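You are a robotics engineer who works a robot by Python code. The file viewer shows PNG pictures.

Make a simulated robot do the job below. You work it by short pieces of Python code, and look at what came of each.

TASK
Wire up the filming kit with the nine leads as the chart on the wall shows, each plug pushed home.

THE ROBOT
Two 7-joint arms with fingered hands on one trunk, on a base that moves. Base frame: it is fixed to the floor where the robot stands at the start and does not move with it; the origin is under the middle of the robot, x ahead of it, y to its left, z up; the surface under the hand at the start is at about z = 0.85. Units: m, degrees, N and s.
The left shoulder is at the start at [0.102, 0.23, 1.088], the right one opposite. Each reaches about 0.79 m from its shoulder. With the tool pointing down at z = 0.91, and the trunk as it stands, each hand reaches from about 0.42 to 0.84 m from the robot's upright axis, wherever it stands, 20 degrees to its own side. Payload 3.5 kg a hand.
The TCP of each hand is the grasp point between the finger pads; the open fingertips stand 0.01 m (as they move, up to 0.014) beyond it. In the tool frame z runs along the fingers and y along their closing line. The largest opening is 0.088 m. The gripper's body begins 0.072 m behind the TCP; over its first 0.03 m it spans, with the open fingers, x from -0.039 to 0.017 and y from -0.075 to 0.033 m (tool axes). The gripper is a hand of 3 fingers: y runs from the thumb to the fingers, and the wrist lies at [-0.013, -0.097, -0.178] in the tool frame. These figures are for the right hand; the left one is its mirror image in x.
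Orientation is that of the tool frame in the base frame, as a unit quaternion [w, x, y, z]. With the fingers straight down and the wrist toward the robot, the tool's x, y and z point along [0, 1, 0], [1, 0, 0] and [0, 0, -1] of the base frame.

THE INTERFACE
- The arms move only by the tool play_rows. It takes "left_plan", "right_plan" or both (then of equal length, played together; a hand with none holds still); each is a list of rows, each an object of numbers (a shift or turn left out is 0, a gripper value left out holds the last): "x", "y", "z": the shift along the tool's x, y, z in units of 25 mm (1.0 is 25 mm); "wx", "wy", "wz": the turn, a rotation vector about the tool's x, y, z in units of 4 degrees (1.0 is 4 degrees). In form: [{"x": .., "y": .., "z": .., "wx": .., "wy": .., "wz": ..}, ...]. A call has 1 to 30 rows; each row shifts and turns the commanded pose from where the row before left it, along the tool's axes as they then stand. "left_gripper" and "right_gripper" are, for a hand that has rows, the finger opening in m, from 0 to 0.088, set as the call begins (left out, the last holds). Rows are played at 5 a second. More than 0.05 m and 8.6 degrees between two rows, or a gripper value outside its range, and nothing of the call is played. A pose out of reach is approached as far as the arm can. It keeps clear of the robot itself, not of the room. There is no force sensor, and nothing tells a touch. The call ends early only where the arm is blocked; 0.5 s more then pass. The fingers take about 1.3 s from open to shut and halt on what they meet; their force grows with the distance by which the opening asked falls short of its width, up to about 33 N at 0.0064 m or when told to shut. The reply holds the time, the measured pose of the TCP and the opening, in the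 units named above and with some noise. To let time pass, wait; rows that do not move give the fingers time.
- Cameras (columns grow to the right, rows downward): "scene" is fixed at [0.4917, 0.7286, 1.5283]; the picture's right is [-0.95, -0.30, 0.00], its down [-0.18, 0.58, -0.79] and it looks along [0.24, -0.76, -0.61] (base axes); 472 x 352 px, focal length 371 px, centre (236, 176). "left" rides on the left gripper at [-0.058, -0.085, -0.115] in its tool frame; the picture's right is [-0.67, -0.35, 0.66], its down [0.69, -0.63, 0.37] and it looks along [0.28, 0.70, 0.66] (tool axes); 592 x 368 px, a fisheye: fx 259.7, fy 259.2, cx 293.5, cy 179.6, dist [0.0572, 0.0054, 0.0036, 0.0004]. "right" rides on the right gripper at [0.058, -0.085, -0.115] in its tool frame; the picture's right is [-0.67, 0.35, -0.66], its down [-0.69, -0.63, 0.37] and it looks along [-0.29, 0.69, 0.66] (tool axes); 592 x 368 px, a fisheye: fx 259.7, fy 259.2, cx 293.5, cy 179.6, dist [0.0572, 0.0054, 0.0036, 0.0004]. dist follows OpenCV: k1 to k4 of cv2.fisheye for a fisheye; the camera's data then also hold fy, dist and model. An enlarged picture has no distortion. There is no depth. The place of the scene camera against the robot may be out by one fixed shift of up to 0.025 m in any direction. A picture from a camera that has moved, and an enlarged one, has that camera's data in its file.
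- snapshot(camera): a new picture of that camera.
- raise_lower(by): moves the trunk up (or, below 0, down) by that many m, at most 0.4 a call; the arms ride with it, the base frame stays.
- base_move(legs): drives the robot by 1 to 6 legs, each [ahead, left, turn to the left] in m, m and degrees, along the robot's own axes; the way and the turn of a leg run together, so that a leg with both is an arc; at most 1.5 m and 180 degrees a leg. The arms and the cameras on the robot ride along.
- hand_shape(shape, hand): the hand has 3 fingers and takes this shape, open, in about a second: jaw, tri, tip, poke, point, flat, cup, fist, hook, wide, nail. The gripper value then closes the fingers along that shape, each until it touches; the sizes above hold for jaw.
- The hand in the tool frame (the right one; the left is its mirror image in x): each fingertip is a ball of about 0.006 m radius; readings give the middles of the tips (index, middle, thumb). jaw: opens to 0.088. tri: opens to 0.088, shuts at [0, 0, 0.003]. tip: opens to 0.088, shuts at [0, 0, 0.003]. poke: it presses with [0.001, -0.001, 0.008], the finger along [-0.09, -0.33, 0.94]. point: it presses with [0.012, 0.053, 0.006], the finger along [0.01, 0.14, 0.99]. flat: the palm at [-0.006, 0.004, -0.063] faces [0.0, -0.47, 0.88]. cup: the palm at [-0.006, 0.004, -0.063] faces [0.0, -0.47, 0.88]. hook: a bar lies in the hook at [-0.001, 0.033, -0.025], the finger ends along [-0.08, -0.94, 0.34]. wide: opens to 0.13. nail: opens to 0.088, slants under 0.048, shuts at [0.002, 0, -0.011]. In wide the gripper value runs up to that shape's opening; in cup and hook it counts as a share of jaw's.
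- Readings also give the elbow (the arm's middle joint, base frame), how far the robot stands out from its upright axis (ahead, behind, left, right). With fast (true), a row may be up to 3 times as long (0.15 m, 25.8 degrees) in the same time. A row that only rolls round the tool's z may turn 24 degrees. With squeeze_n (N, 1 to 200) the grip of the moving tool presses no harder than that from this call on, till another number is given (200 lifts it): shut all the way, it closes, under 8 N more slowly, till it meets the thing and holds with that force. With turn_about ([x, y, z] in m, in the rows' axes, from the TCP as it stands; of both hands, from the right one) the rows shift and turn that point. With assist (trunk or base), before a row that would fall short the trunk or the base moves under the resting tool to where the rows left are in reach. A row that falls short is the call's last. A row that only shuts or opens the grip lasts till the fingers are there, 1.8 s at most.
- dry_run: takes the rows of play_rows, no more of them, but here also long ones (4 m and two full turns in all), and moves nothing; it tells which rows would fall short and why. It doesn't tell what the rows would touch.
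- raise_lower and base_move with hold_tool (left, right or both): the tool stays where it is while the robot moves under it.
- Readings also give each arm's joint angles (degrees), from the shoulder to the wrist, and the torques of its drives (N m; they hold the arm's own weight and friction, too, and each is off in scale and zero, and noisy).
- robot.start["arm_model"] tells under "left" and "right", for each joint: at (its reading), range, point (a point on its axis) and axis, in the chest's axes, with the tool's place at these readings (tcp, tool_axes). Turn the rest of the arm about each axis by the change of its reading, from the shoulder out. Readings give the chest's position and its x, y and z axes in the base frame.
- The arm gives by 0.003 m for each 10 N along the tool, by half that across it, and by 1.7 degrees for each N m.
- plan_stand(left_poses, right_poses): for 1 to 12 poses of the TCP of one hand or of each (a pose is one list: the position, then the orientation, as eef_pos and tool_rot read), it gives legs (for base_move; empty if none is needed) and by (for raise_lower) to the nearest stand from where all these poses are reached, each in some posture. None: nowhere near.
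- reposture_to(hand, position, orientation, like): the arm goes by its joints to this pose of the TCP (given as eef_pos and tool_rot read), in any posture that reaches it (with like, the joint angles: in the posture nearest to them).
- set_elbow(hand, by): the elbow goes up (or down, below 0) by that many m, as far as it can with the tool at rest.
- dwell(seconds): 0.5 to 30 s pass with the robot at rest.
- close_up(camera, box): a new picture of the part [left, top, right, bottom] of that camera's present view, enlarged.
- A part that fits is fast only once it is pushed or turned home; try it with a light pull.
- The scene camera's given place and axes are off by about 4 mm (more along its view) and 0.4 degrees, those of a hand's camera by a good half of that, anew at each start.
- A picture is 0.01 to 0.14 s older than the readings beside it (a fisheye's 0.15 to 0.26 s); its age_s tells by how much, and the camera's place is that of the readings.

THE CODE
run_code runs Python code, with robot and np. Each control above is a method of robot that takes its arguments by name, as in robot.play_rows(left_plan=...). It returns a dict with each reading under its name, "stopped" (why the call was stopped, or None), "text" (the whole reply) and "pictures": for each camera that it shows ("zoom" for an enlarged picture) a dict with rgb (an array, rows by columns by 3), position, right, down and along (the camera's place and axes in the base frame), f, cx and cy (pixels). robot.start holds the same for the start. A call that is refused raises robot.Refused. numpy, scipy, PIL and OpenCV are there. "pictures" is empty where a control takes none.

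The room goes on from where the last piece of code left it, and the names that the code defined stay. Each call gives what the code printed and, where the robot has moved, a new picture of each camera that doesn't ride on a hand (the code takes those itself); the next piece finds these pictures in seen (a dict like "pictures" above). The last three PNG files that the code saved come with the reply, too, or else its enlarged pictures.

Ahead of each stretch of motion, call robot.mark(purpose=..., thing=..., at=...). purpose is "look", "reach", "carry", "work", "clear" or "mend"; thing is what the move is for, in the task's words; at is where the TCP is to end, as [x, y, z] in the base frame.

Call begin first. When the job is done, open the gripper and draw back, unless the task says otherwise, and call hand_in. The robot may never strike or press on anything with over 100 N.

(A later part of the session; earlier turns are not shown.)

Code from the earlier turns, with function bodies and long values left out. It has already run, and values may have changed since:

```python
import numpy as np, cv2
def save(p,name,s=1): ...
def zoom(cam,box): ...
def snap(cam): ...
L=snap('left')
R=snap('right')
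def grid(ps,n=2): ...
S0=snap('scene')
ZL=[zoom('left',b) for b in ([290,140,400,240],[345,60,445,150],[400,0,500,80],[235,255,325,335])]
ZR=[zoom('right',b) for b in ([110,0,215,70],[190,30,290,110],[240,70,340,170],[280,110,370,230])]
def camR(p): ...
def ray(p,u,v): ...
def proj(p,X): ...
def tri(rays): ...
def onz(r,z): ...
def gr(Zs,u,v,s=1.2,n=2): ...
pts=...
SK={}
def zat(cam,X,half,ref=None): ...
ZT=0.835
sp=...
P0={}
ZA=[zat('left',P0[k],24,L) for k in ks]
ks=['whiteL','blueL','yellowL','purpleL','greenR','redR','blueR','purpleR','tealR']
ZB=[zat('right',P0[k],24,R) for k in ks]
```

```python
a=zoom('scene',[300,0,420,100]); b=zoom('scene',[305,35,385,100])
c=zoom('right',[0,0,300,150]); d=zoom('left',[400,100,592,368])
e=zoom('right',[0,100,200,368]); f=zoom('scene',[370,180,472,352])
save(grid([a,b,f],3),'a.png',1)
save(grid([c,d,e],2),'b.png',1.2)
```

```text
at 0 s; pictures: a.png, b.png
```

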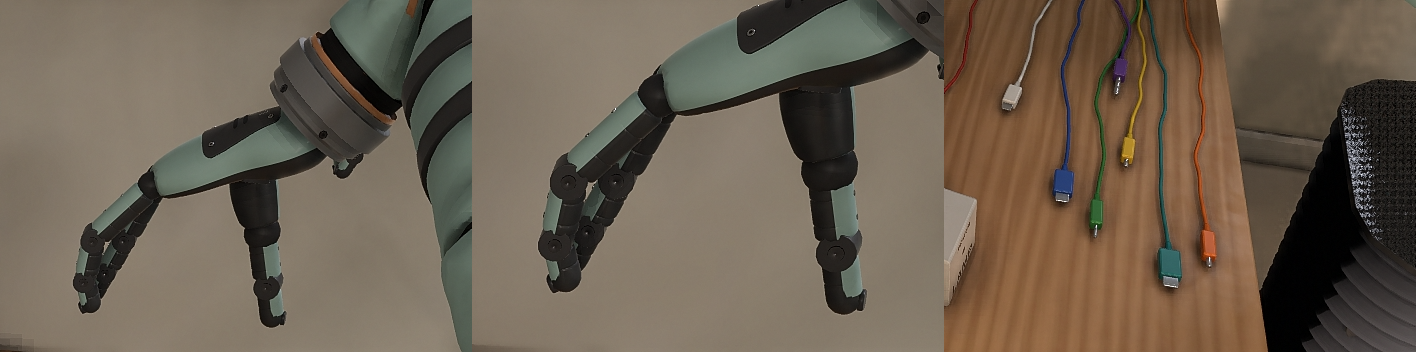

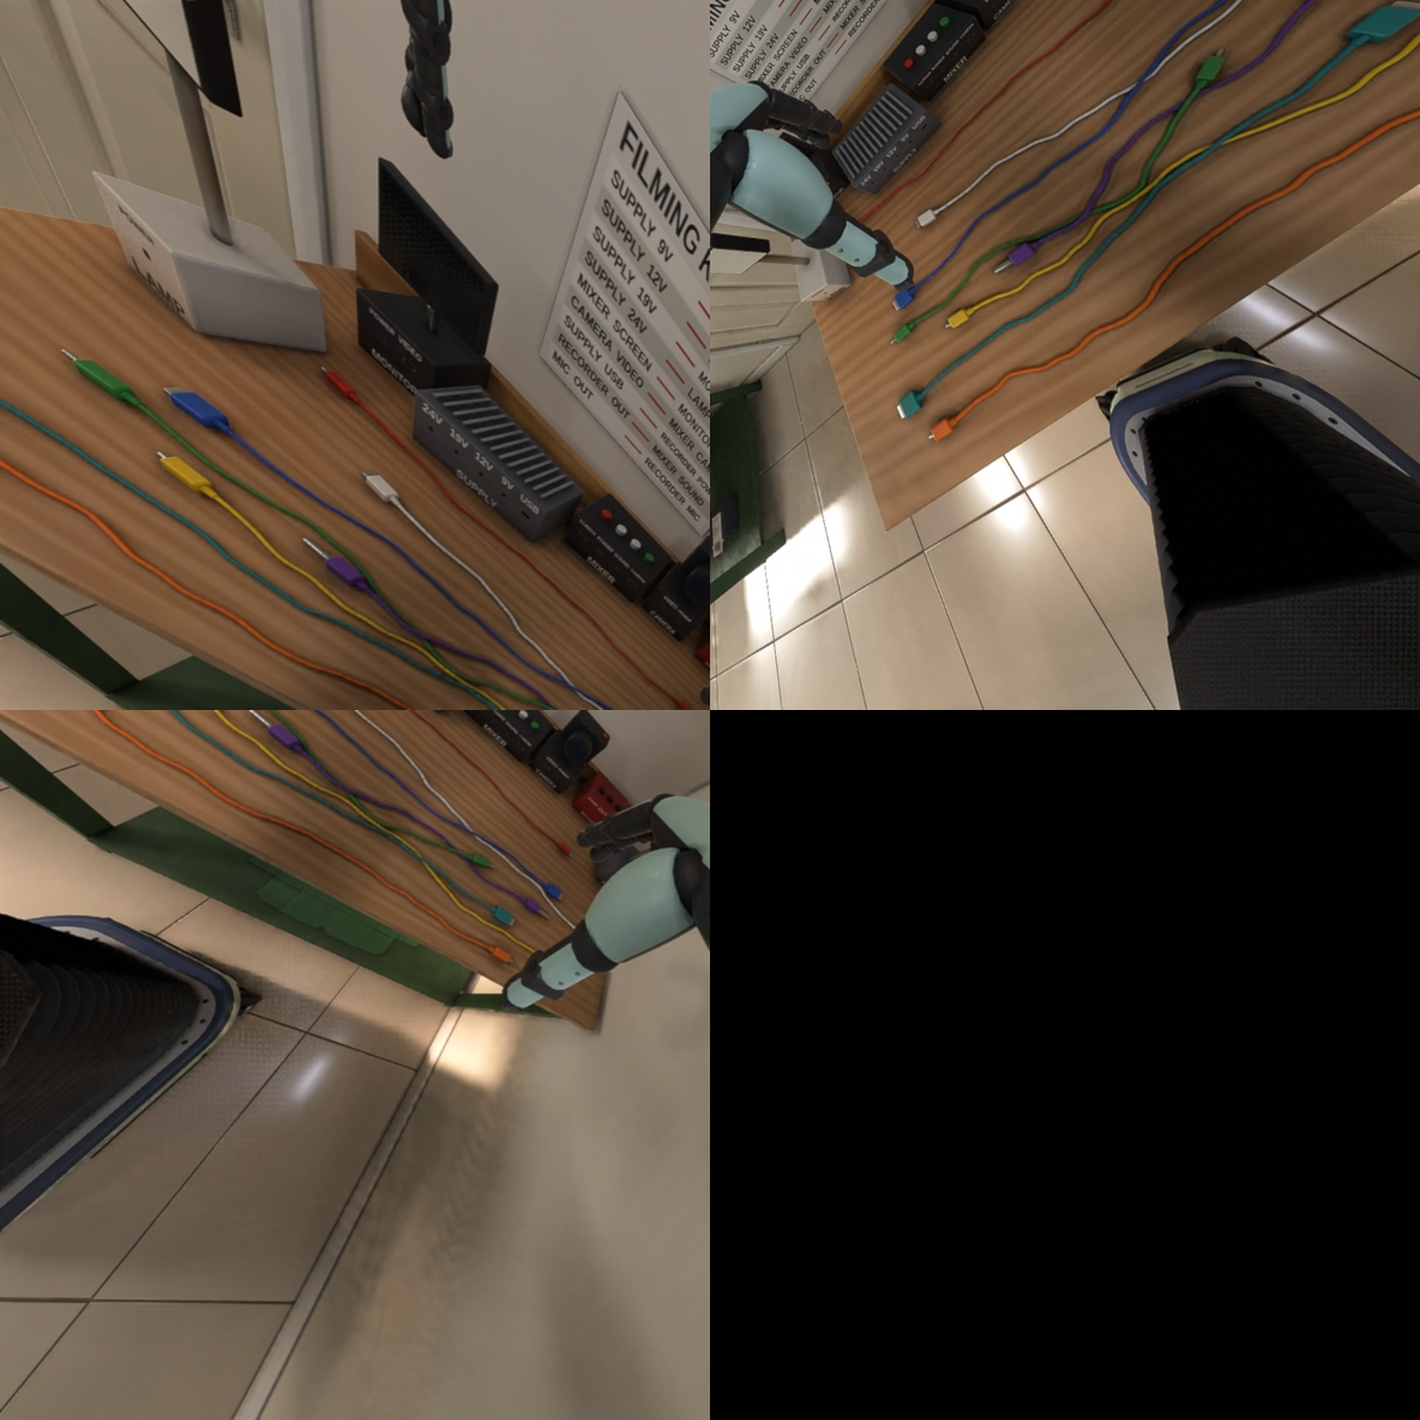

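```python
import time
t=time.time()
for i in range(4):
    r=robot.snapshot(camera='right'); p=r['pictures']['right']; print(p['position'],p['along'],r.get('right_eef_pos'),r.get('right_tool_rot'))
print(time.time()-t, r.keys()); print(r['text'])
r=robot.dry_run(right_plan=[{'z':4,'y':8},{'wz':-22.5},{'y':0,'x':-10,'z':8}])
print(r['text']); print(r.keys())
r=robot.plan_stand(right_poses=[[0.83,-0.436,0.877,0,0,1,0]]); print(r)
print([m for m in dir(robot) if not m.startswith('_')])
import os; print(os.cpu_count())
```

```text
[ 0.2716 -0.2777  1.3094] [ 0.6938 -0.2843 -0.6617] None None
[ 0.2716 -0.2777  1.3094] [ 0.6938 -0.2843 -0.6617] None None
[ 0.2716 -0.2777  1.3094] [ 0.6938 -0.2843 -0.6617] None None
[ 0.2716 -0.2777  1.3094] [ 0.6938 -0.2843 -0.6617] None None
5.268667936325073 dict_keys(['stopped', 'text', 'taken', 'pictures'])
taken
right hand would fall short: row 2, 3 (row 2: joint 5 at its end (1 is at the shoulder); short by 0.002 m and 8.0 degrees; no clear posture reaches the last pose from here; it does with the base 0.2 m ahead and 0.0 to the left; with assist the robot looks for a place from which the rows are in reach)
right fingertips at the last pose, as now bent (base frame): [[0.799, -0.285, 0.893], [0.813, -0.284, 0.892], [0.804, -0.384, 0.894]]
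dict_keys(['stopped', 'text', 'right hand would fall short', 'right fingertips at the last pose, as now bent (base frame)', 'pictures'])
{'stopped': None, 'text': 'legs: [[0.075, -0.375, 0.0], [0.0, 0.0, 30.0]]\nby: -0.1', 'legs': [[0.075, -0.375, 0.0], [0.0, 0.0, 30.0]], 'by': -0.1, 'pictures': {}}
['Refused', 'start']
2
at 0 s; pictures: scene
```

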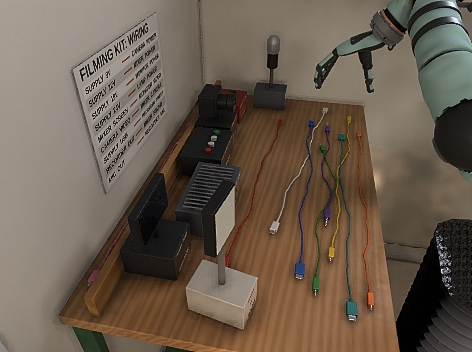

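```python
import datetime; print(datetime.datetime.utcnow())
lib=r'''
import numpy as np, cv2, time, pickle
from PIL import Image
from scipy.spatial.transform import Rotation as Rot
from scipy.optimize import least_squares
def unit(v):
    v=np.array(v,float); return v/np.linalg.norm(v)
def q2R(q): return Rot.from_quat([q[1],q[2],q[3],q[0]]).as_matrix()
def R2q(R):
    q=Rot.from_matrix(R).as_quat(); return [float(q[3]),float(q[0]),float(q[1]),float(q[2])]
def rv(v): return Rot.from_rotvec(v).as_matrix()
def Rz(d): return rv([0,0,np.radians(d)])
def Ry(d): return rv([0,np.radians(d),0])
def Rx(d): return rv([np.radians(d),0,0])
'''
exec(lib)
CAL={'scene':np.zeros(6),'left':np.zeros(6),'right':np.zeros(6)}   # dt (cam axes), rotvec (cam axes)
CUR={'scene':S0,'left':L,'right':R}
def cpose(p,cal=None):
    c=(CAL if cal is None else cal)[p['cam']]
    R0=p['R0']; Rc=R0@rv(c[3:])
    return p['t0']+R0@c[:3], Rc@p['Rv']
def tag(p,cam):
    p=dict(p); p['cam']=cam; p['R0']=camR(p); p['t0']=np.array(p['position'],float); p['Rv']=np.eye(3); p['ep']=EP[0]; return p
EP=[0]
def ray(p,u,v,cal=None):
    if p.get('model')=='fisheye':
        K=np.array([[p['f'],0,p['cx']],[0,p['fy'],p['cy']],[0,0,1.]])
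        x,y=cv2.fisheye.undistortPoints(np.array([[[u,v]]],float),K,np.array(p['dist']))[0,0]
    else:
        x=(u-p['cx'])/p['f']; y=(v-p['cy'])/p.get('fy',p['f'])
    t,Rc=cpose(p,cal); d=Rc@np.array([x,y,1.]); return t,d/np.linalg.norm(d)
def proj(p,X,cal=None):
    t,Rc=cpose(p,cal); X=np.array(X,float); one=X.ndim==1
    c=(np.atleast_2d(X)-t)@Rc
    if p.get('model')=='fisheye':
        r=np.hypot(c[:,0],c[:,1]); th=np.arctan2(r,c[:,2]); k=p['dist']
        td=th*(1+k[0]*th**2+k[1]*th**4+k[2]*th**6+k[3]*th**8); s=td/np.maximum(r,1e-12)
        o=np.c_[p['cx']+p['f']*c[:,0]*s,p['cy']+p['fy']*c[:,1]*s]
    else: o=np.c_[p['cx']+p['f']*c[:,0]/c[:,2],p['cy']+p.get('fy',p['f'])*c[:,1]/c[:,2]]
    return o[0] if one else o
def snap(cam):
    p=tag(robot.snapshot(camera=cam)['pictures'][cam],cam); CUR[cam]=p; return p
def zoom(cam,box):
    return tag(robot.close_up(camera=cam,box=[float(b) for b in box])['pictures']['zoom'],cam)
CUR={k:tag(v,k) for k,v in CUR.items()}; S0=CUR['scene'];L0=CUR['left'];R0_=CUR['right']
def upright(z,X,rad,N=470,up=(0,0,1)):
    t,Rc=cpose(z); a=unit(np.array(X)-t); d=np.linalg.norm(np.array(X)-t)
    r=np.cross(a,up)
    if np.linalg.norm(r)<0.05: r=np.cross(a,[1,0,0])
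    r=unit(r); dn=np.cross(a,r); Rw=np.array([r,dn,a]).T
    Rv=Rc.T@Rw; f=N/2*d/rad; c=(N-1)/2
    uu,vv=np.meshgrid(np.arange(N),np.arange(N))
    D=np.stack([(uu-c)/f,(vv-c)/f,np.ones_like(uu,float)],-1).reshape(-1,3)@Rw.T
    m=proj(z,t+D).reshape(N,N,2).astype(np.float32)
    im=cv2.remap(z['rgb'],m[...,0],m[...,1],cv2.INTER_CUBIC)
    return dict(rgb=im,f=f,cx=c,cy=c,cam=z['cam'],R0=z['R0'],t0=z['t0'],Rv=z['Rv']@Rv,ep=z['ep'])
def view(cam,X,rad,N=470,up=(0,0,1)):
    p=CUR[cam]; X=np.array(X,float); t,Rc=cpose(p); a=unit(X-t)
    e1=unit(np.cross(a,[0.01,0.02,1])); e2=np.cross(a,e1)
    th=np.linspace(0,2*np.pi,24); uv=proj(p,X+1.12*rad*(np.outer(np.cos(th),e1)+np.outer(np.sin(th),e2)))
    H,W=p['rgb'].shape[:2]
    b=[max(0,uv[:,0].min()),max(0,uv[:,1].min()),min(W,uv[:,0].max()),min(H,uv[:,1].max())]
    if b[2]-b[0]<8 or b[3]-b[1]<8: return None
    z=zoom(cam,b); return upright(z,X,rad,N,up)
VP={}
for k in P0:
    for cam in ('scene','left','right'):
        X=P0[k]+(0 if cam=='scene' else np.array([0.003,0.018,0]))
        try: v=view(cam,X,0.05,N=350,up=(1,0,0.3))
        except robot.Refused as e: print(k,cam,e); v=None
        if v is not None: VP[k,cam]=v
for cam in ('scene','left','right'):
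    ims=[]
    for k in P0:
        if (k,cam) in VP:
            im=VP[k,cam]['rgb'].copy(); cv2.putText(im,k,(5,20),0,0.7,(255,255,255),2); ims.append(im)
    save(grid(ims,5),cam+'.png',0.8)
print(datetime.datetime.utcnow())
```

```text
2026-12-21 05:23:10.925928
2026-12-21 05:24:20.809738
at 0 s; pictures: scene.png, left.png, right.png
```

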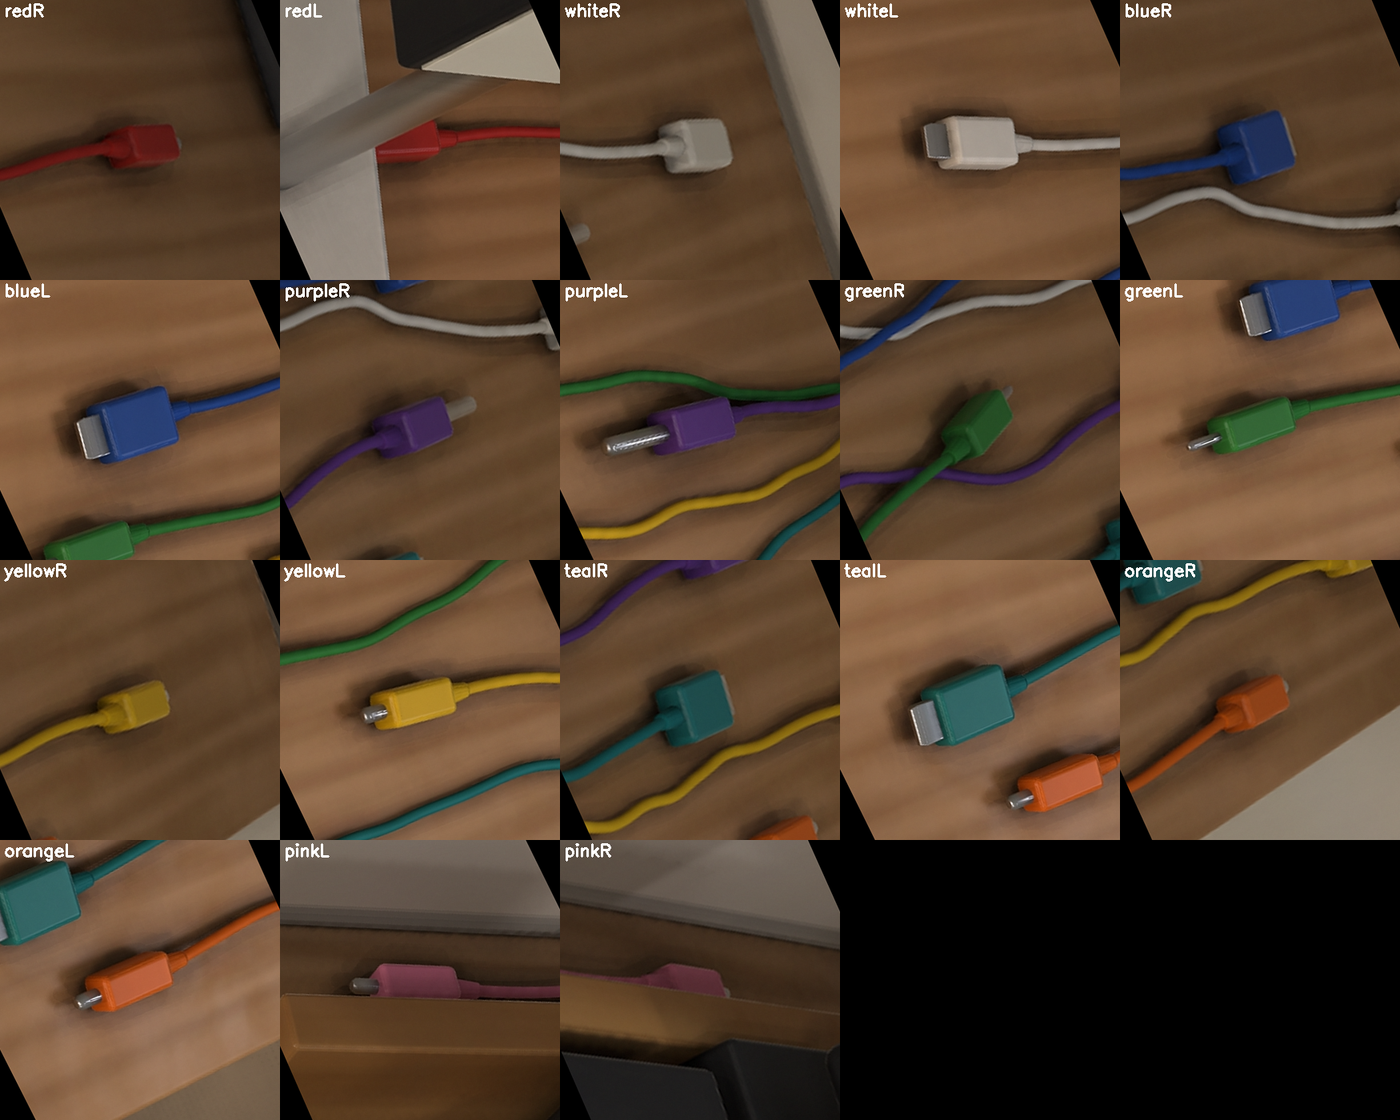

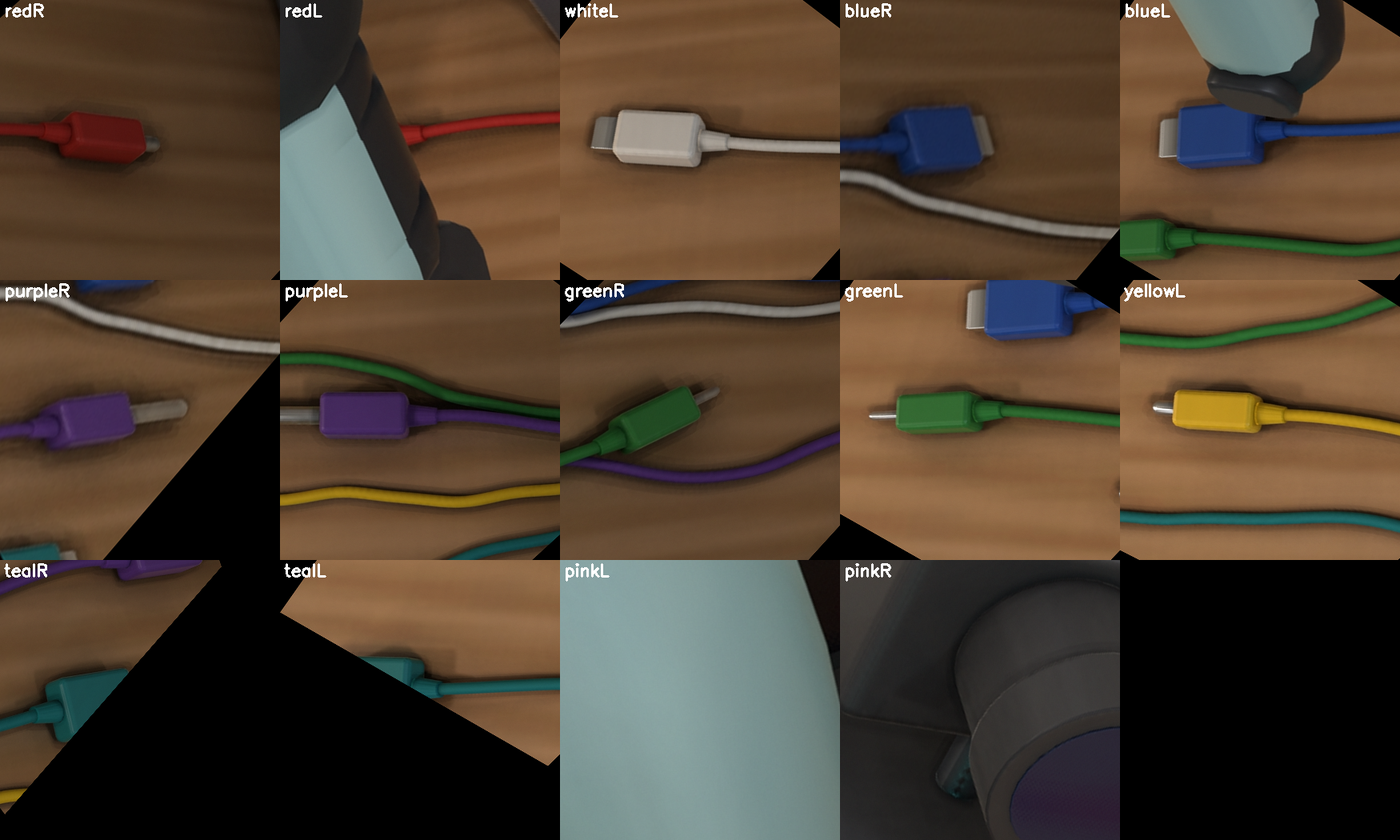

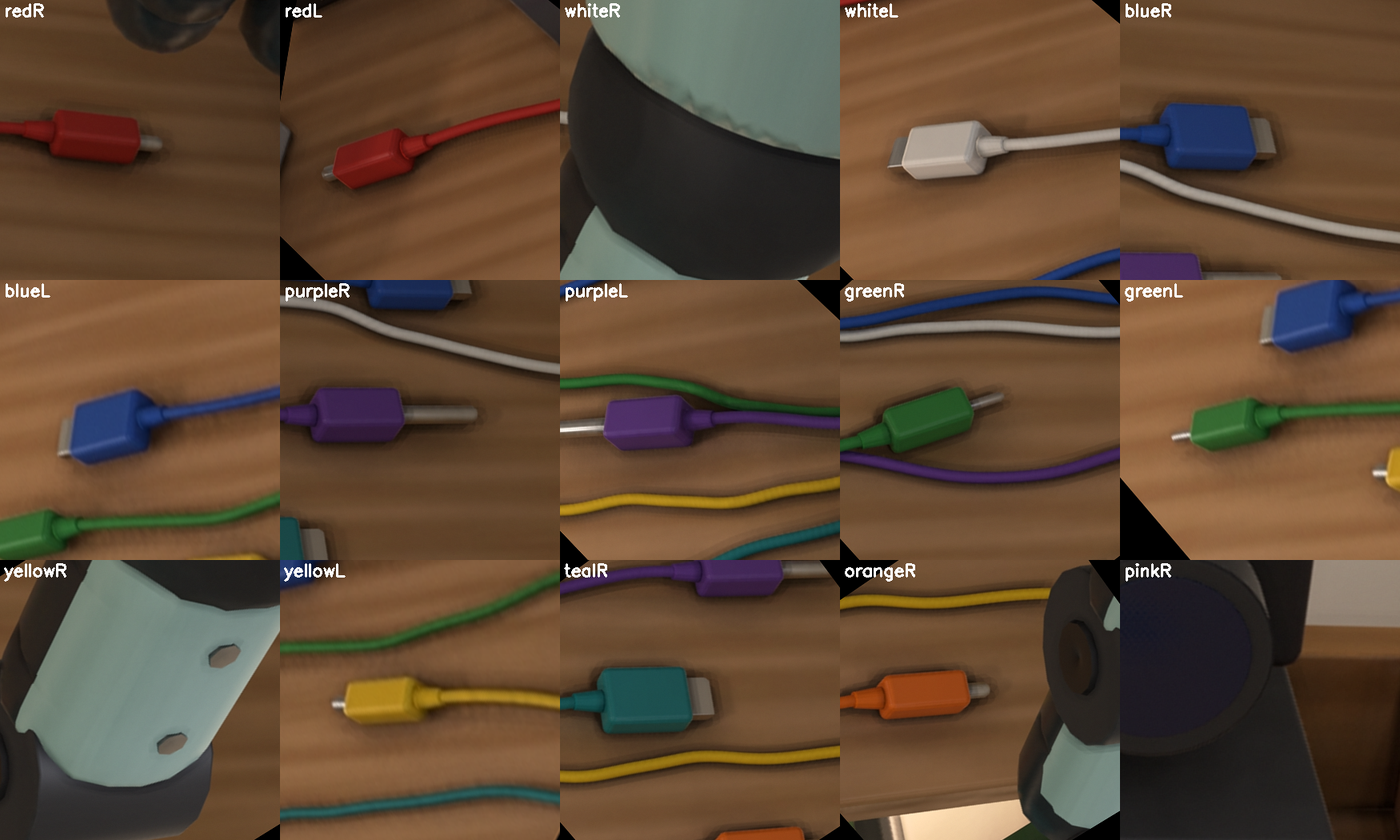

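```python
from scipy.spatial import ConvexHull
from scipy import ndimage as ndi
def chrom(im):
    f=cv2.GaussianBlur(im.astype(np.float32),(0,0),0.8)+2; return f/f.sum(-1,keepdims=True)
def seg(p,seed,rs=6,frac=0.5):
    c=chrom(p['rgb']); u,v=int(seed[0]),int(seed[1])
    c0=np.median(c[v-rs:v+rs,u-rs:u+rs].reshape(-1,3),0)
    ok=p['rgb'].sum(-1)>10
    bg=np.median(c[ok],0)
    d=c-bg; e=c0-bg; a=d@e/(e@e); perp=np.linalg.norm(d-a[...,None]*e,axis=-1)/np.linalg.norm(e)
    m=(a>frac)&(perp<0.45)&ok
    m=ndi.binary_fill_holes(ndi.binary_closing(m,iterations=2))
    lab,n=ndi.label(m); 
    return lab==lab[v,u] if lab[v,u] else m
def body_mask(p,seed,rpx):
    m=seg(p,seed); k=cv2.getStructuringElement(cv2.MORPH_ELLIPSE,(2*rpx+1,2*rpx+1))
    o=cv2.morphologyEx(m.astype(np.uint8),cv2.MORPH_OPEN,k); lab,n=ndi.label(o)
    l=lab[int(seed[1]),int(seed[0])]
    return m,(lab==l if l else o>0)
seeds={'left':{'redR':(103,137),'whiteL':(98,138),'blueR':(100,140),'purpleR':(90,140),'purpleL':(85,135),'greenR':(95,138),'greenL':(98,131),'yellowL':(97,131)},
'right':{'redR':(95,137),'redL':(92,158),'whiteL':(105,150),'blueR':(90,136),'blueL':(110,147),'purpleR':(78,134),'purpleL':(90,141),'greenR':(88,140),'greenL':(108,143),'yellowL':(105,139),'tealR':(85,140),'orangeR':(85,134)},
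'scene':{k:(140,140) for k in P0 if k not in('redL','pinkL','pinkR')}}
OB={};ims=[]
for cam in seeds:
    for k,s in seeds[cam].items():
        p=VP[k,cam]; s=np.array(s)/0.8
        m,b=body_mask(p,s,14)
        cs=max(cv2.findContours(m.astype(np.uint8),cv2.RETR_EXTERNAL,cv2.CHAIN_APPROX_NONE)[0],key=len)[:,0].astype(float)
        dist=ndi.distance_transform_edt(~b); keep=dist[cs[:,1].astype(int),cs[:,0].astype(int)]<3
        cs=cs[keep][::3]; cen=np.array(ndi.center_of_mass(b))[::-1]
        OB[k,cam]=(cs,cen)
        im=p['rgb'].copy()
        for q in cs: im[int(q[1]),int(q[0])]=(255,255,0)
        ims.append(im[75:275,50:300])
save(grid(ims,6),'a.png',0.95)
for k in P0:
    rs=[ray(VP[k,c],*OB[k,c][1]) for c in ('left','right') if (k,c) in OB]
    if len(rs)==2: print(k,*tri(rs))
```

```text
redR [ 0.7119 -0.4558  0.8424] [0.03, 0.03]
whiteL [0.6116 0.0845 0.8363] [0.57, 0.57]
blueR [ 0.5995 -0.4852  0.8407] [0.07, 0.07]
purpleR [ 0.5381 -0.4587  0.8424] [0.03, 0.03]
purpleL [ 0.4853 -0.0076  0.8426] [0.84, 0.84]
greenR [ 0.5379 -0.3238  0.8425] [0.36, 0.36]
greenL [0.4846 0.2287 0.8367] [0.29, 0.29]
yellowL [0.462  0.1261 0.8364] [0.06, 0.06]
at 0 s; pictures: a.png
```

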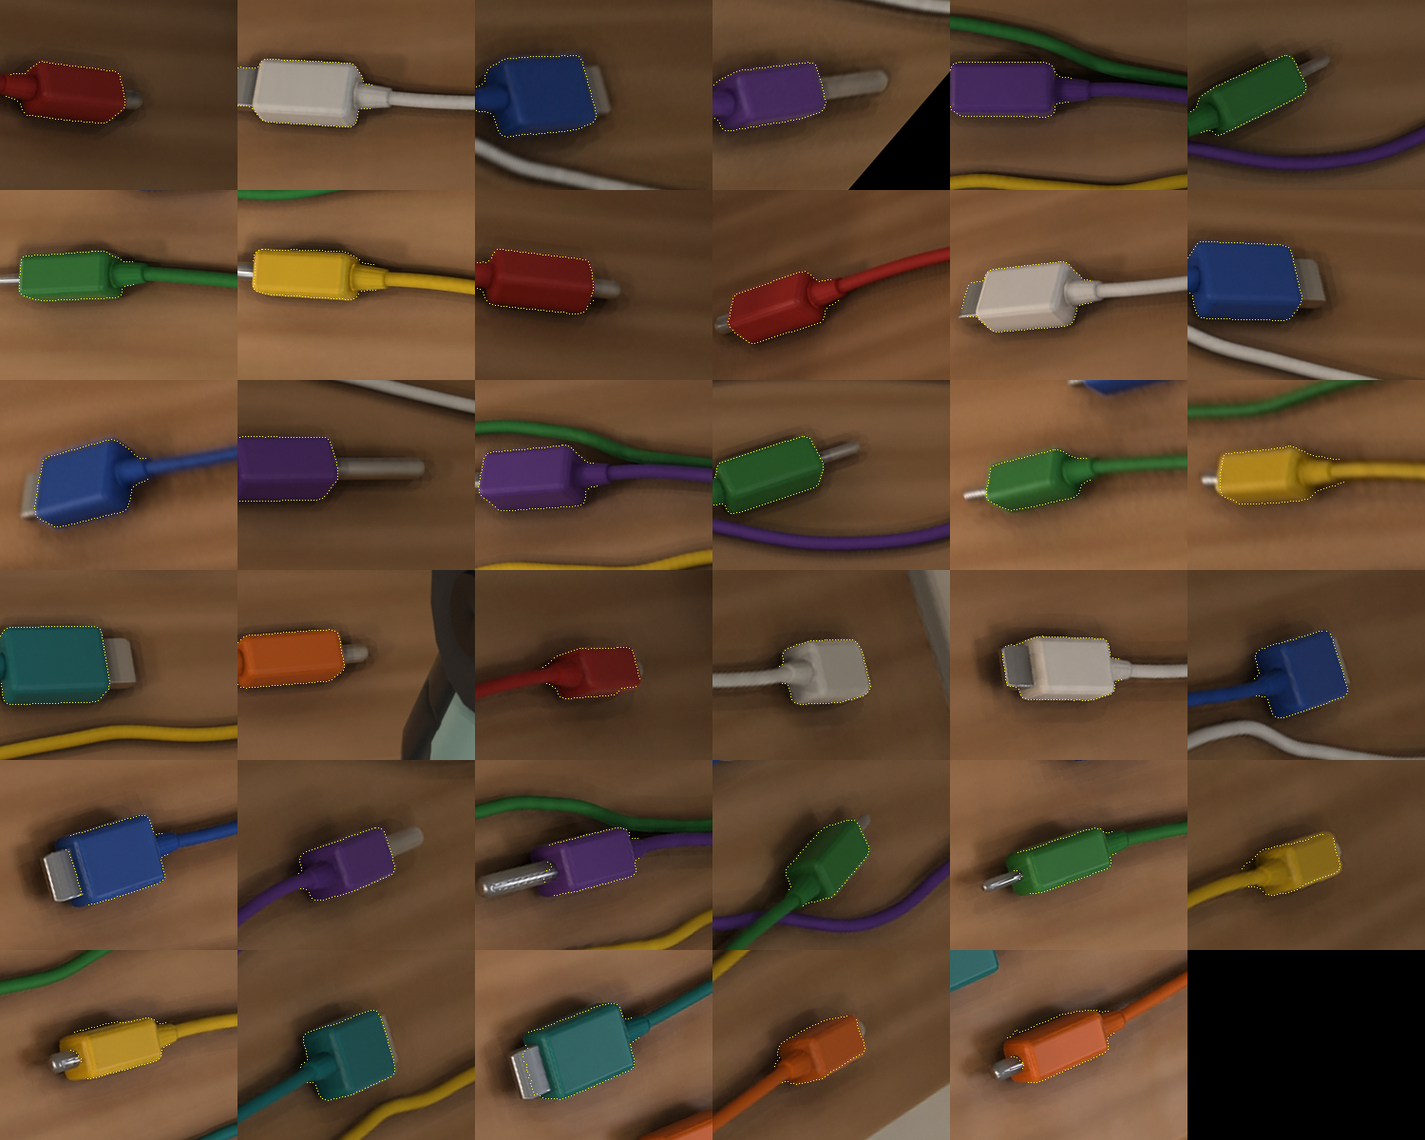

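```python
TYPE={'red':'dc','yellow':'dc','orange':'dc','pink':'dc','white':'usb','blue':'hd','teal':'hd','green':'j3','purple':'j6'}
DIM={'dc':[0.032,0.0135,0.012],'usb':[0.032,0.018,0.012],'hd':[0.032,0.022,0.012],'j3':[0.032,0.012,0.012],'j6':[0.032,0.015,0.015]}
RB=0.0018
SG=np.array([[i,j,k] for i in(-1,1) for j in(-1,1) for k in(-1,1)],float)
ANG=np.linspace(0,2*np.pi,360,endpoint=False); NN=np.c_[np.cos(ANG),np.sin(ANG)]
def box_sd(p,c,Rm,dim,pts,cal=None,r=RB):
    """signed distance (px) of image points to the outline of a rounded box, centre c"""
    C=c+(SG*(np.array(dim)/2-r))@Rm.T; uv=proj(p,C,cal); t,Rc=cpose(p,cal)
    rp=r*p['f']/((C-t)@Rc[:,2])
    H=ConvexHull(uv); N=np.vstack([H.equations[:,:2],NN[::4]])
    h=(uv@N.T+rp[:,None]).max(0)
    return (pts@N.T-h).max(1)
ZL=[tag(z,'left') for z in ZL]; ZR=[tag(z,'right') for z in ZR]
def gp(Zs,u,v,s=1.2,n=2):
    h,w=Zs[0]['rgb'].shape[:2]; u=(u+.5)/s-.5;v=(v+.5)/s-.5
    return Zs[int(u//w)+n*int(v//h)],np.array([u%w,v%h])
DEV={'supply':['24V','19V','12V','9V','USB'],'mixer':['mxSCREEN','mxPOWER','mxSOUND','mxCAMERA'],'camera':['camVIDEO','camPOWER'],'rec':['recPOWER','recOUT','recMIC']}
SO=[]
for d,ns in DEV.items():
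    for i,n in enumerate(ns):
        if n in pts:
            SO.append((d,i,*gp(ZL,*pts[n][0]))); SO.append((d,i,*gp(ZR,*pts[n][1])))
SO.append(('rec',2,*gp(ZL,479,875)))
keys=sorted({k for k,c in OB}); types=list(DIM); devs=list(DEV); cams=['scene','left','right']
x0=[0]*18+[0.834,0.877,0.04]+sum([DIM[t] for t in types],[])
for k in keys: x0+=[P0[k][0]+0.004,P0[k][1]+0.037,np.pi/2 if k[-1]=='L' else -np.pi/2]
for d in devs: x0+=[SK[DEV[d][0]][0],SK[DEV[d][0]][1],0.08]
x0=np.array(x0,float); x0[:3]=S0['R0'].T@np.array([0.003,0.018,-0.012])
def unpack(x):
    cal={c:x[6*i:6*i+6] for i,c in enumerate(cams)}; zt,zs,pit=x[18:21]
    dim={t:x[21+3*i:24+3*i] for i,t in enumerate(types)}; o=21+3*len(types)
    pl={k:x[o+3*i:o+3*i+3] for i,k in enumerate(keys)}; o+=3*len(keys)
    dv={d:x[o+3*i:o+3*i+3] for i,d in enumerate(devs)}
    return cal,zt,zs,pit,dim,pl,dv
def res(x,stage):
    cal,zt,zs,pit,dim,pl,dv=unpack(x); r=[]
    for (k,c),(cs,cen) in OB.items():
        D=dim[TYPE[k[:-1]]]; C=np.array([pl[k][0],pl[k][1],zt+D[2]/2])
        if stage==0: r+=list((proj(VP[k,c],C,cal)-cen)/3)
        else: r+=list(box_sd(VP[k,c],C,rv([0,0,pl[k][2]]),D,cs,cal)/1.0)
    for d,i,p,uv in SO:
        a=dv[d]; X=np.array([a[0]+np.sin(a[2])*pit*i,a[1]-np.cos(a[2])*pit*i,zs]); e=(proj(p,X,cal)-uv)/1.0
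        r+=list(np.tile(e,1 if stage==0 else 5))
    w=1 if stage==0 else 1
    pr=np.r_[cal['scene'][:3]/0.015,cal['scene'][3:]/0.005,cal['left'][:3]/0.0015,cal['left'][3:]/0.003,cal['right'][:3]/0.0015,cal['right'][3:]/0.003]
    r+=list(np.tile(pr,1 if stage==0 else 5))
    if stage==0: r+=list((x[21:36]-x0[21:36])/1e-4)+[(pl[k][2]-(np.pi/2 if k[-1]=='L' else -np.pi/2)) for k in keys]
    return np.array(r)
t=time.time()
s=least_squares(res,x0,args=(0,),x_scale=0.001)
x1=s.x.copy(); x1[36+3*keys.index('greenR')+2]+=0.35
s=least_squares(res,x1,args=(1,),x_scale=0.001,loss='cauchy',f_scale=1.0,max_nfev=40,diff_step=None)
print(time.time()-t,np.median(np.abs(s.fun)))
cal,zt,zs,pit,dim,pl,dv=unpack(s.x)
for c in cams: print(c,cal[c][:3]*1000,np.degrees(cal[c][3:]))
print(zt,zs,pit); print({t:d*1000 for t,d in dim.items()})
for k in keys: print(k,pl[k][:2],round(np.degrees(pl[k][2]),1))
for d in devs: print(d,dv[d][:2],np.degrees(dv[d][2]))
```

```text
88.11353802680969 0.4741820386022795
scene [-8.2899 10.2676  2.0222] [-0.0154  0.2467 -0.1144]
left [ 0.3331  0.8634 -0.8061] [ 0.0952  0.2019 -0.032 ]
right [ 0.4958 -0.6364  0.7249] [ 0.1754 -0.0917  0.3316]
0.8481339319815039 0.8889797419729005 0.038234881585243095
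{'dc': array([30.4253, 12.7243, 12.2125]), 'usb': array([32.7762, 16.692 , 11.5373]), 'hd': array([29.836 , 20.2878, 11.553 ]), 'j3': array([29.6032, 12.213 , 12.3947]), 'j6': array([29.9606, 14.4126, 14.4831])}
blueL [0.5204 0.1879] 95.9
blueR [ 0.5924 -0.478 ] -84.7
greenL [0.4809 0.217 ] 96.2
greenR [ 0.5336 -0.3211] -68.8
orangeL [0.3689 0.2205] 94.9
orangeR [ 0.4253 -0.4487] -85.3
purpleL [ 0.4824 -0.01  ] 90.7
purpleR [ 0.5326 -0.4522] -85.0
redL [0.6829 0.2209] 92.0
redR [ 0.703  -0.4502] -87.6
tealL [0.4039 0.2543] 95.7
tealR [ 0.48   -0.4133] -86.5
whiteL [0.6033 0.0767] 85.3
whiteR [ 0.558  -0.5955] -93.3
yellowL [0.4588 0.1189] 91.0
yellowR [ 0.4646 -0.5505] -89.7
supply [0.7133 0.1208] 5.832996640810067
mixer [ 0.7979 -0.0964] 5.836944622664659
camera [ 0.83   -0.2869] 5.909853335769845
rec [ 0.8447 -0.4305] 4.307616724306668
at 0 s; pictures: none, as the robot has not moved
```

```python
for c in cams: CAL[c]=cal[c].copy()
ZT=zt; TH=5.87; RT=Rz(TH)
def toT(X): return np.array(X)@RT
def frT(X): return np.array(X)@RT.T
PL={k:np.r_[pl[k][:2],zt+dim[TYPE[k[:-1]]][2]/2,np.degrees(pl[k][2])] for k in keys}
for t_ in types: DIM[t_]=dim[t_].copy()
def s3(u,v): return ray(S0,(u+.5)/3-.5,(v+.5)/3-.5)
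for k,(u,v) in {'tableBL':(178,948),'tableFR':(1090,316),'tableF':(1195,1050),'tableLedge':(700,1052),'railLfront':(297,948),'railLback':(275,943),'micFL':(852,328),'micBL':(762,320),'lampFL':(729,988),'lampBL':(566,924),'monFL':(527,840),'monBL':(375,815)}.items():
    print(k,toT(onz(s3(u,v),ZT)))
for d in devs: print(d,toT(np.r_[dv[d][:2],zs]))
for k in keys: print(k,toT(PL[k][:3]),round(PL[k][3]-TH,1))
V1=zoom('scene',[175,170,275,335]); V2=zoom('scene',[50,165,200,330]); V3=zoom('scene',[185,25,305,135])
V4=zoom('right',[20,0,130,70]); V5=zoom('left',[150,240,310,340])
save(grid([V1,V2,V3],2),'a.png',1.5); save(grid([V4,V5],2),'b.png',1.2)
```

```text
tableBL [0.9978 0.3417 0.8481]
tableFR [ 0.3458 -0.7416  0.8481]
tableF [0.3458 0.2759 0.8481]
tableLedge [0.6442 0.3396 0.8481]
railLfront [0.9207 0.3256 0.8481]
railLback [0.9368 0.3252 0.8481]
micFL [ 0.6516 -0.6405  0.8481]
micBL [ 0.7698 -0.6383  0.8481]
lampFL [0.6347 0.2946 0.8481]
lampBL [0.7515 0.2717 0.8481]
monFL [0.8    0.2118 0.8481]
monBL [0.9175 0.2137 0.8481]
supply [0.7219 0.0472 0.889 ]
mixer [ 0.7838 -0.1775  0.889 ]
camera [ 0.7963 -0.3703  0.889 ]
rec [ 0.7962 -0.5146  0.889 ]
blueL [0.5369 0.1337 0.8539] 90.0
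blueR [ 0.5404 -0.5361  0.8539] -90.5
greenL [0.5005 0.1667 0.8543] 90.3
greenR [ 0.4979 -0.374   0.8543] -74.6
orangeL [0.3895 0.1816 0.8542] 89.0
orangeR [ 0.3771 -0.4898  0.8542] -91.1
purpleL [ 0.4789 -0.0593  0.8554] 84.8
purpleR [ 0.4836 -0.5043  0.8554] -90.8
redL [0.7019 0.1499 0.8542] 86.1
redR [ 0.6532 -0.5198  0.8542] -93.5
tealL [0.4278 0.2117 0.8539] 89.9
tealR [ 0.4352 -0.4602  0.8539] -92.3
whiteL [0.6079 0.0146 0.8539] 79.4
whiteR [ 0.4941 -0.6494  0.8539] -99.2
yellowL [0.4686 0.0713 0.8542] 85.1
yellowR [ 0.4059 -0.5952  0.8542] -95.6
at 0 s; pictures: a.png, b.png
```

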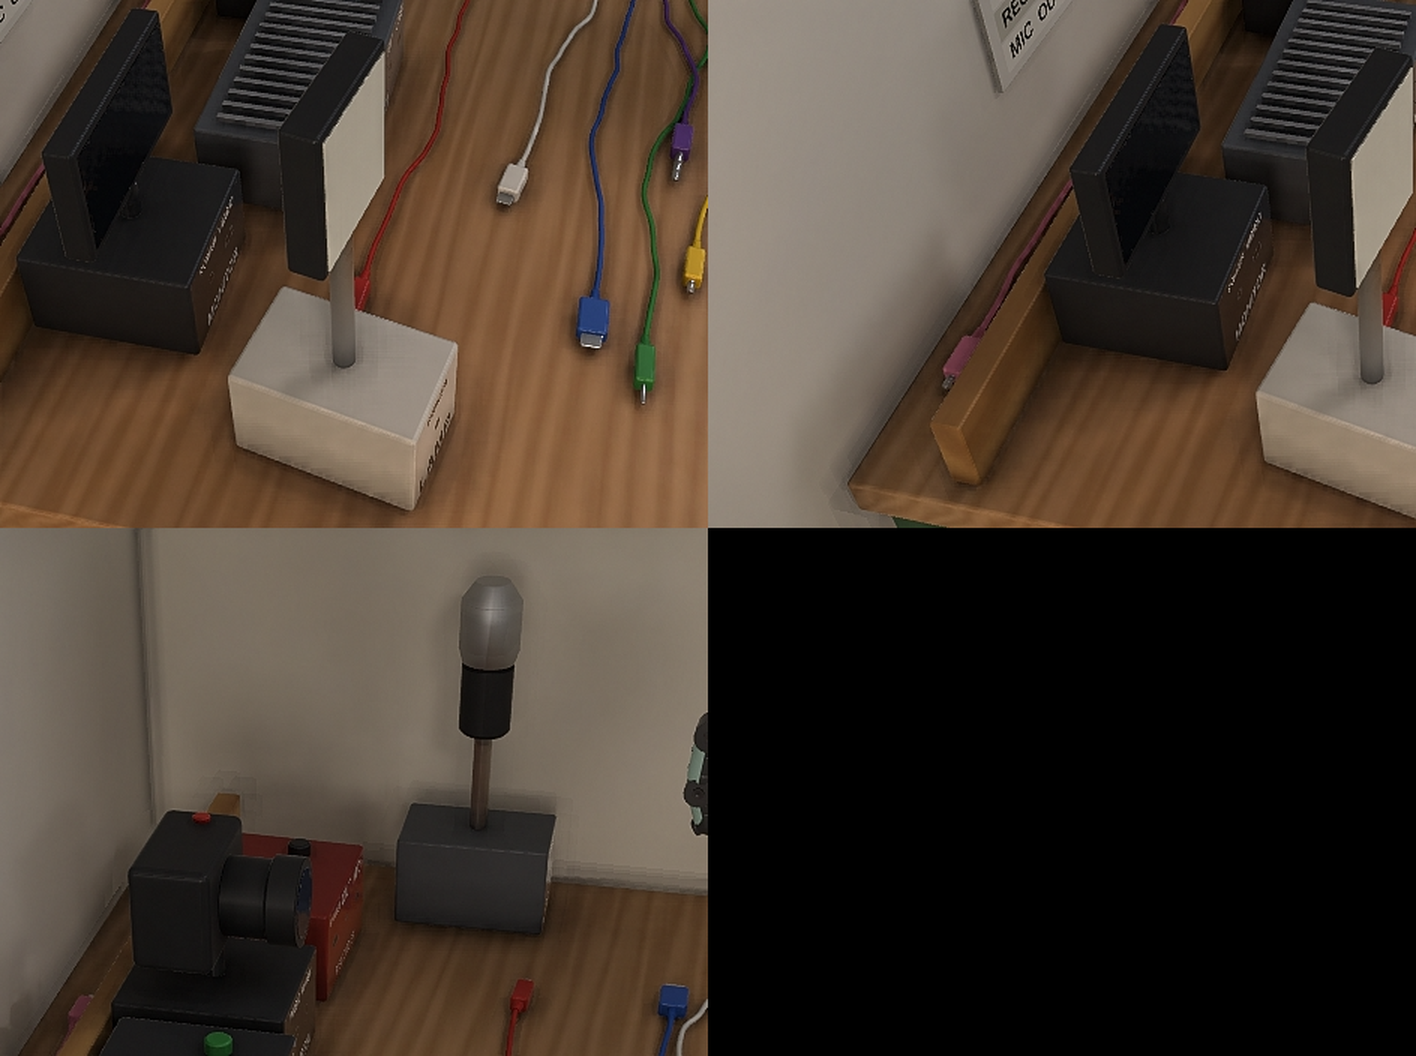

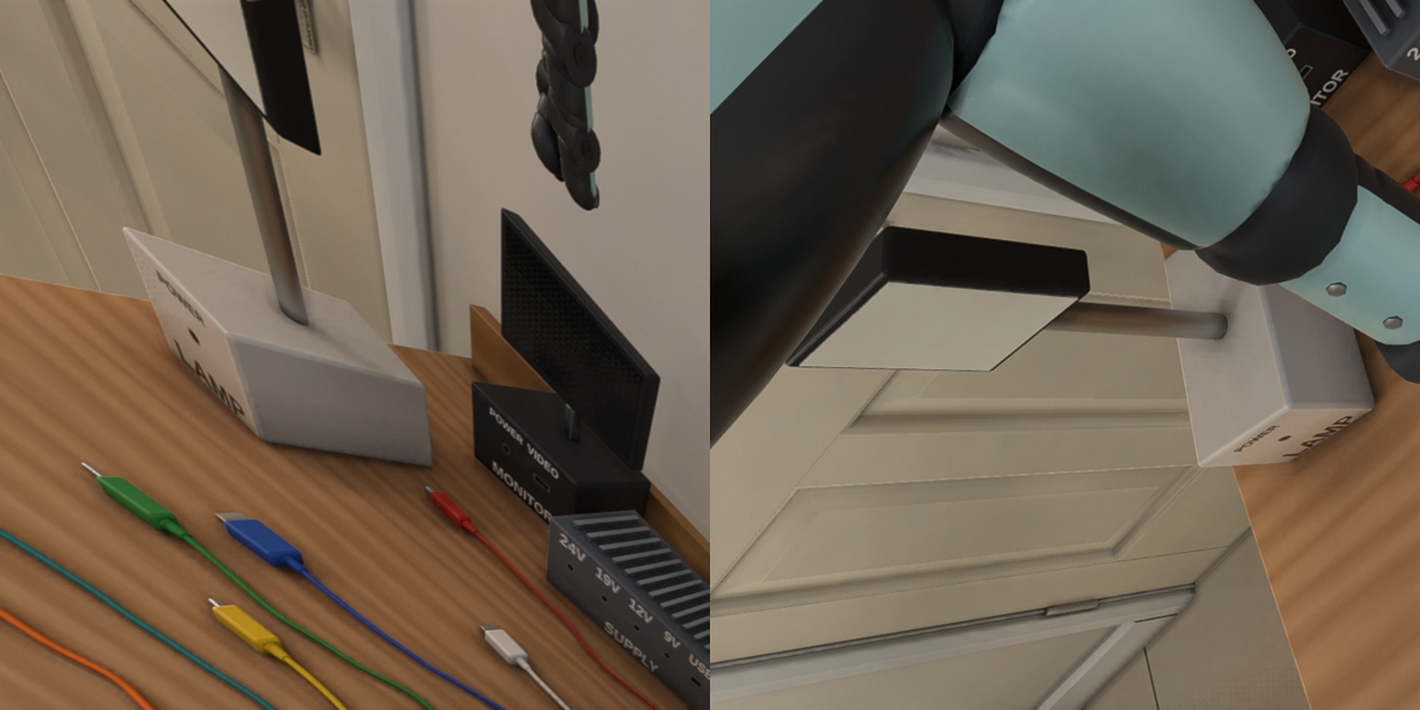

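```python
def gr2(Zs,u,v,s,n=2):
    p,uv=gp(Zs,u,v,s,n); return ray(p,*uv)
A=lambda u,v: gr2([V1,V2,V3],u,v,1.5); B=lambda u,v: gr2([V4,V5],u,v,1.2)
def T3(name,*rs):
    X,e=tri(rs); print(name,toT(X),e); return X
T3('lamp top FL',A(414,440),B(123,228),B(1199,466))
T3('lamp top FR',A(457,343),B(227,339),B(1291,408))
T3('lamp top BR',A(282,288),B(423,381))
T3('lamp socket',A(437,423),B(194,335),B(1285,438))
T3('panel top FR',A(384,40),B(884,281))
T3('panel top FL',A(323,141),B(785,366))
T3('panel bot FR',A(384,178),B(1080,299),B(265,122))
T3('panel top BR',A(349,31),B(886,227))
T3('mon top FL',A(75,154),B(501,210))
T3('mon top FR',A(157,12),B(659,378))
T3('mon base top FL',A(191,287),B(473,382))
T3('mon base top FR',A(241,170),B(580,484))
def onplane(r,n,d):
    o,v=r; n=np.array(n); return o+v*(d-o@n)/(v@n)
ex=RT[:,0]; ey=RT[:,1]
print('monPOWER',toT(onplane(B(506,449),ex,0.800)),'monVIDEO',toT(onplane(B(542,484),ex,0.800)))
print('rail top L front',toT(onplane(A(966,427),ey,0.3256)),'back',toT(onplane(A(932,422),ey,0.3256)))
print('mic top',toT(onplane(A(492,578),ex,0.711)),toT(onplane(A(460,612),ey,-0.675)),toT(onplane(A(524,614),ey,-0.675)),'mic pole foot',toT(onz(A(479,826),ZT+0.072)),'mic top FL',toT(onplane(A(549,857),ey,-0.640)),'FR',toT(onz(A(555,815),ZT+0.072)))
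print('lens front',toT(onplane(A(305,900),ey,-0.39)),'lens top',toT(onplane(A(298,855),ey,-0.39)),'cam body',toT(onplane(A(202,817),ey,-0.42)),toT(onplane(A(210,874),ey,-0.345)),toT(onplane(A(131,872),ey,-0.345)))
for k,(u,v) in {'pinkL':(281,828),'pinkR':(565,374)}.items(): print(k,toT(onz(s3(u,v),ZT+0.009)))
# wall via chart corners
for a,b in (((318,577),(0,0)),):
    pass
cb=tri([ray(L0,688/2,80/2),ray(R0_,591/2,110/2),s3(503,338)]); print('chart BR',toT(cb[0]),cb[1])
print('corner',toT(onplane(s3(604,150),ex,1.005)))
```

```text
lamp top FL [0.6335 0.2951 0.9203] [0.61, 0.76, 0.42]
lamp top FR [0.6198 0.223  0.9184] [1.24, 1.38, 0.66]
lamp top BR [0.7378 0.2045 0.9216] [1.15, 1.15]
lamp socket [0.6259 0.2599 0.8889] [0.19, 0.5, 0.47]
panel top FR [0.6682 0.2125 1.1394] [1.13, 1.13]
panel top FL [0.6824 0.2903 1.1395] [1.11, 1.11]
panel bot FR [0.6682 0.2147 1.0427] [0.52, 0.86, 1.24]
panel top BR [0.689  0.2073 1.1393] [0.38, 0.38]
mon top FL [0.8472 0.23   1.0404] [0.26, 0.26]
mon top FR [0.854  0.0853 1.0406] [4.63, 4.63]
mon base top FL [0.796  0.2138 0.9194] [1.37, 1.37]
mon base top FR [0.7972 0.1051 0.9204] [2.52, 2.52]
monPOWER [0.8    0.1834 0.8852] monVIDEO [0.8    0.1443 0.8846]
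rail top L front [0.914  0.3256 0.9082] back [0.9364 0.3256 0.9065]
mic top [ 0.711  -0.6601  1.119 ] [ 0.735  -0.675   1.0881] [ 0.6868 -0.675   1.0899] mic pole foot [ 0.7099 -0.6722  0.9201] mic top FL [ 0.6497 -0.64    0.9137] FR [ 0.6519 -0.7069  0.9201]
lens front [ 0.7944 -0.39    0.9816] lens top [ 0.7992 -0.39    1.0136] cam body [ 0.872  -0.42    1.0206] [ 0.8475 -0.345   1.016 ] [ 0.9006 -0.345   1.0121]
pinkL [0.9742 0.2447 0.8571]
pinkR [ 0.9741 -0.4316  0.8571]
chart BR [ 1.0068 -0.3343  0.9569] [1.47, 4.29, 5.18]
corner [ 1.005  -0.7397  1.0213]
at 0 s; pictures: none, as the robot has not moved
```

```python
W1=zoom('left',[430,220,592,368]); W2=zoom('right',[0,140,130,368]); W3=zoom('right',[0,140,330,368]); W4=zoom('scene',[350,200,472,352])
save(grid([W1,W2,W3,W4],2),'a.png',1.2)
# hand profile: overlay a grid in the tool plane x=0 of the right hand
st=robot.start
pr=np.array(st['right_eef_pos']); Rr=q2R(st['right_tool_rot'])
H=zoom('scene',[300,0,430,100])
im=cv2.resize(H['rgb'],None,fx=3,fy=3,interpolation=cv2.INTER_CUBIC)
f3=lambda X: tuple(np.round((proj(H,X)+.5)*3-.5).astype(int).tolist())
for y in np.arange(-0.14,0.081,0.02):
    cv2.line(im,f3(pr+Rr@[0,y,0.02]),f3(pr+Rr@[0,y,-0.2]),(255,255,0),1); cv2.putText(im,'%d'%round(y*1000),f3(pr+Rr@[0,y,0.03]),0,0.5,(255,255,255),1)
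for z in np.arange(-0.2,0.021,0.02):
    cv2.line(im,f3(pr+Rr@[0,-0.14,z]),f3(pr+Rr@[0,0.08,z]),(255,255,0),1); cv2.putText(im,'%d'%round(z*1000),f3(pr+Rr@[0,0.1,z]),0,0.5,(255,255,255),1)
for t_ in st['right_fingertips']: cv2.circle(im,f3(pr+Rr@t_),4,(255,0,0),-1)
cv2.circle(im,f3(R0_['t0']),6,(0,255,0),-1); cv2.circle(im,f3(pr+Rr@[-0.013,-0.097,-0.178]),6,(0,0,255),-1)
save(im,'b.png')
```

```text
at 0 s; pictures: a.png, b.png
```

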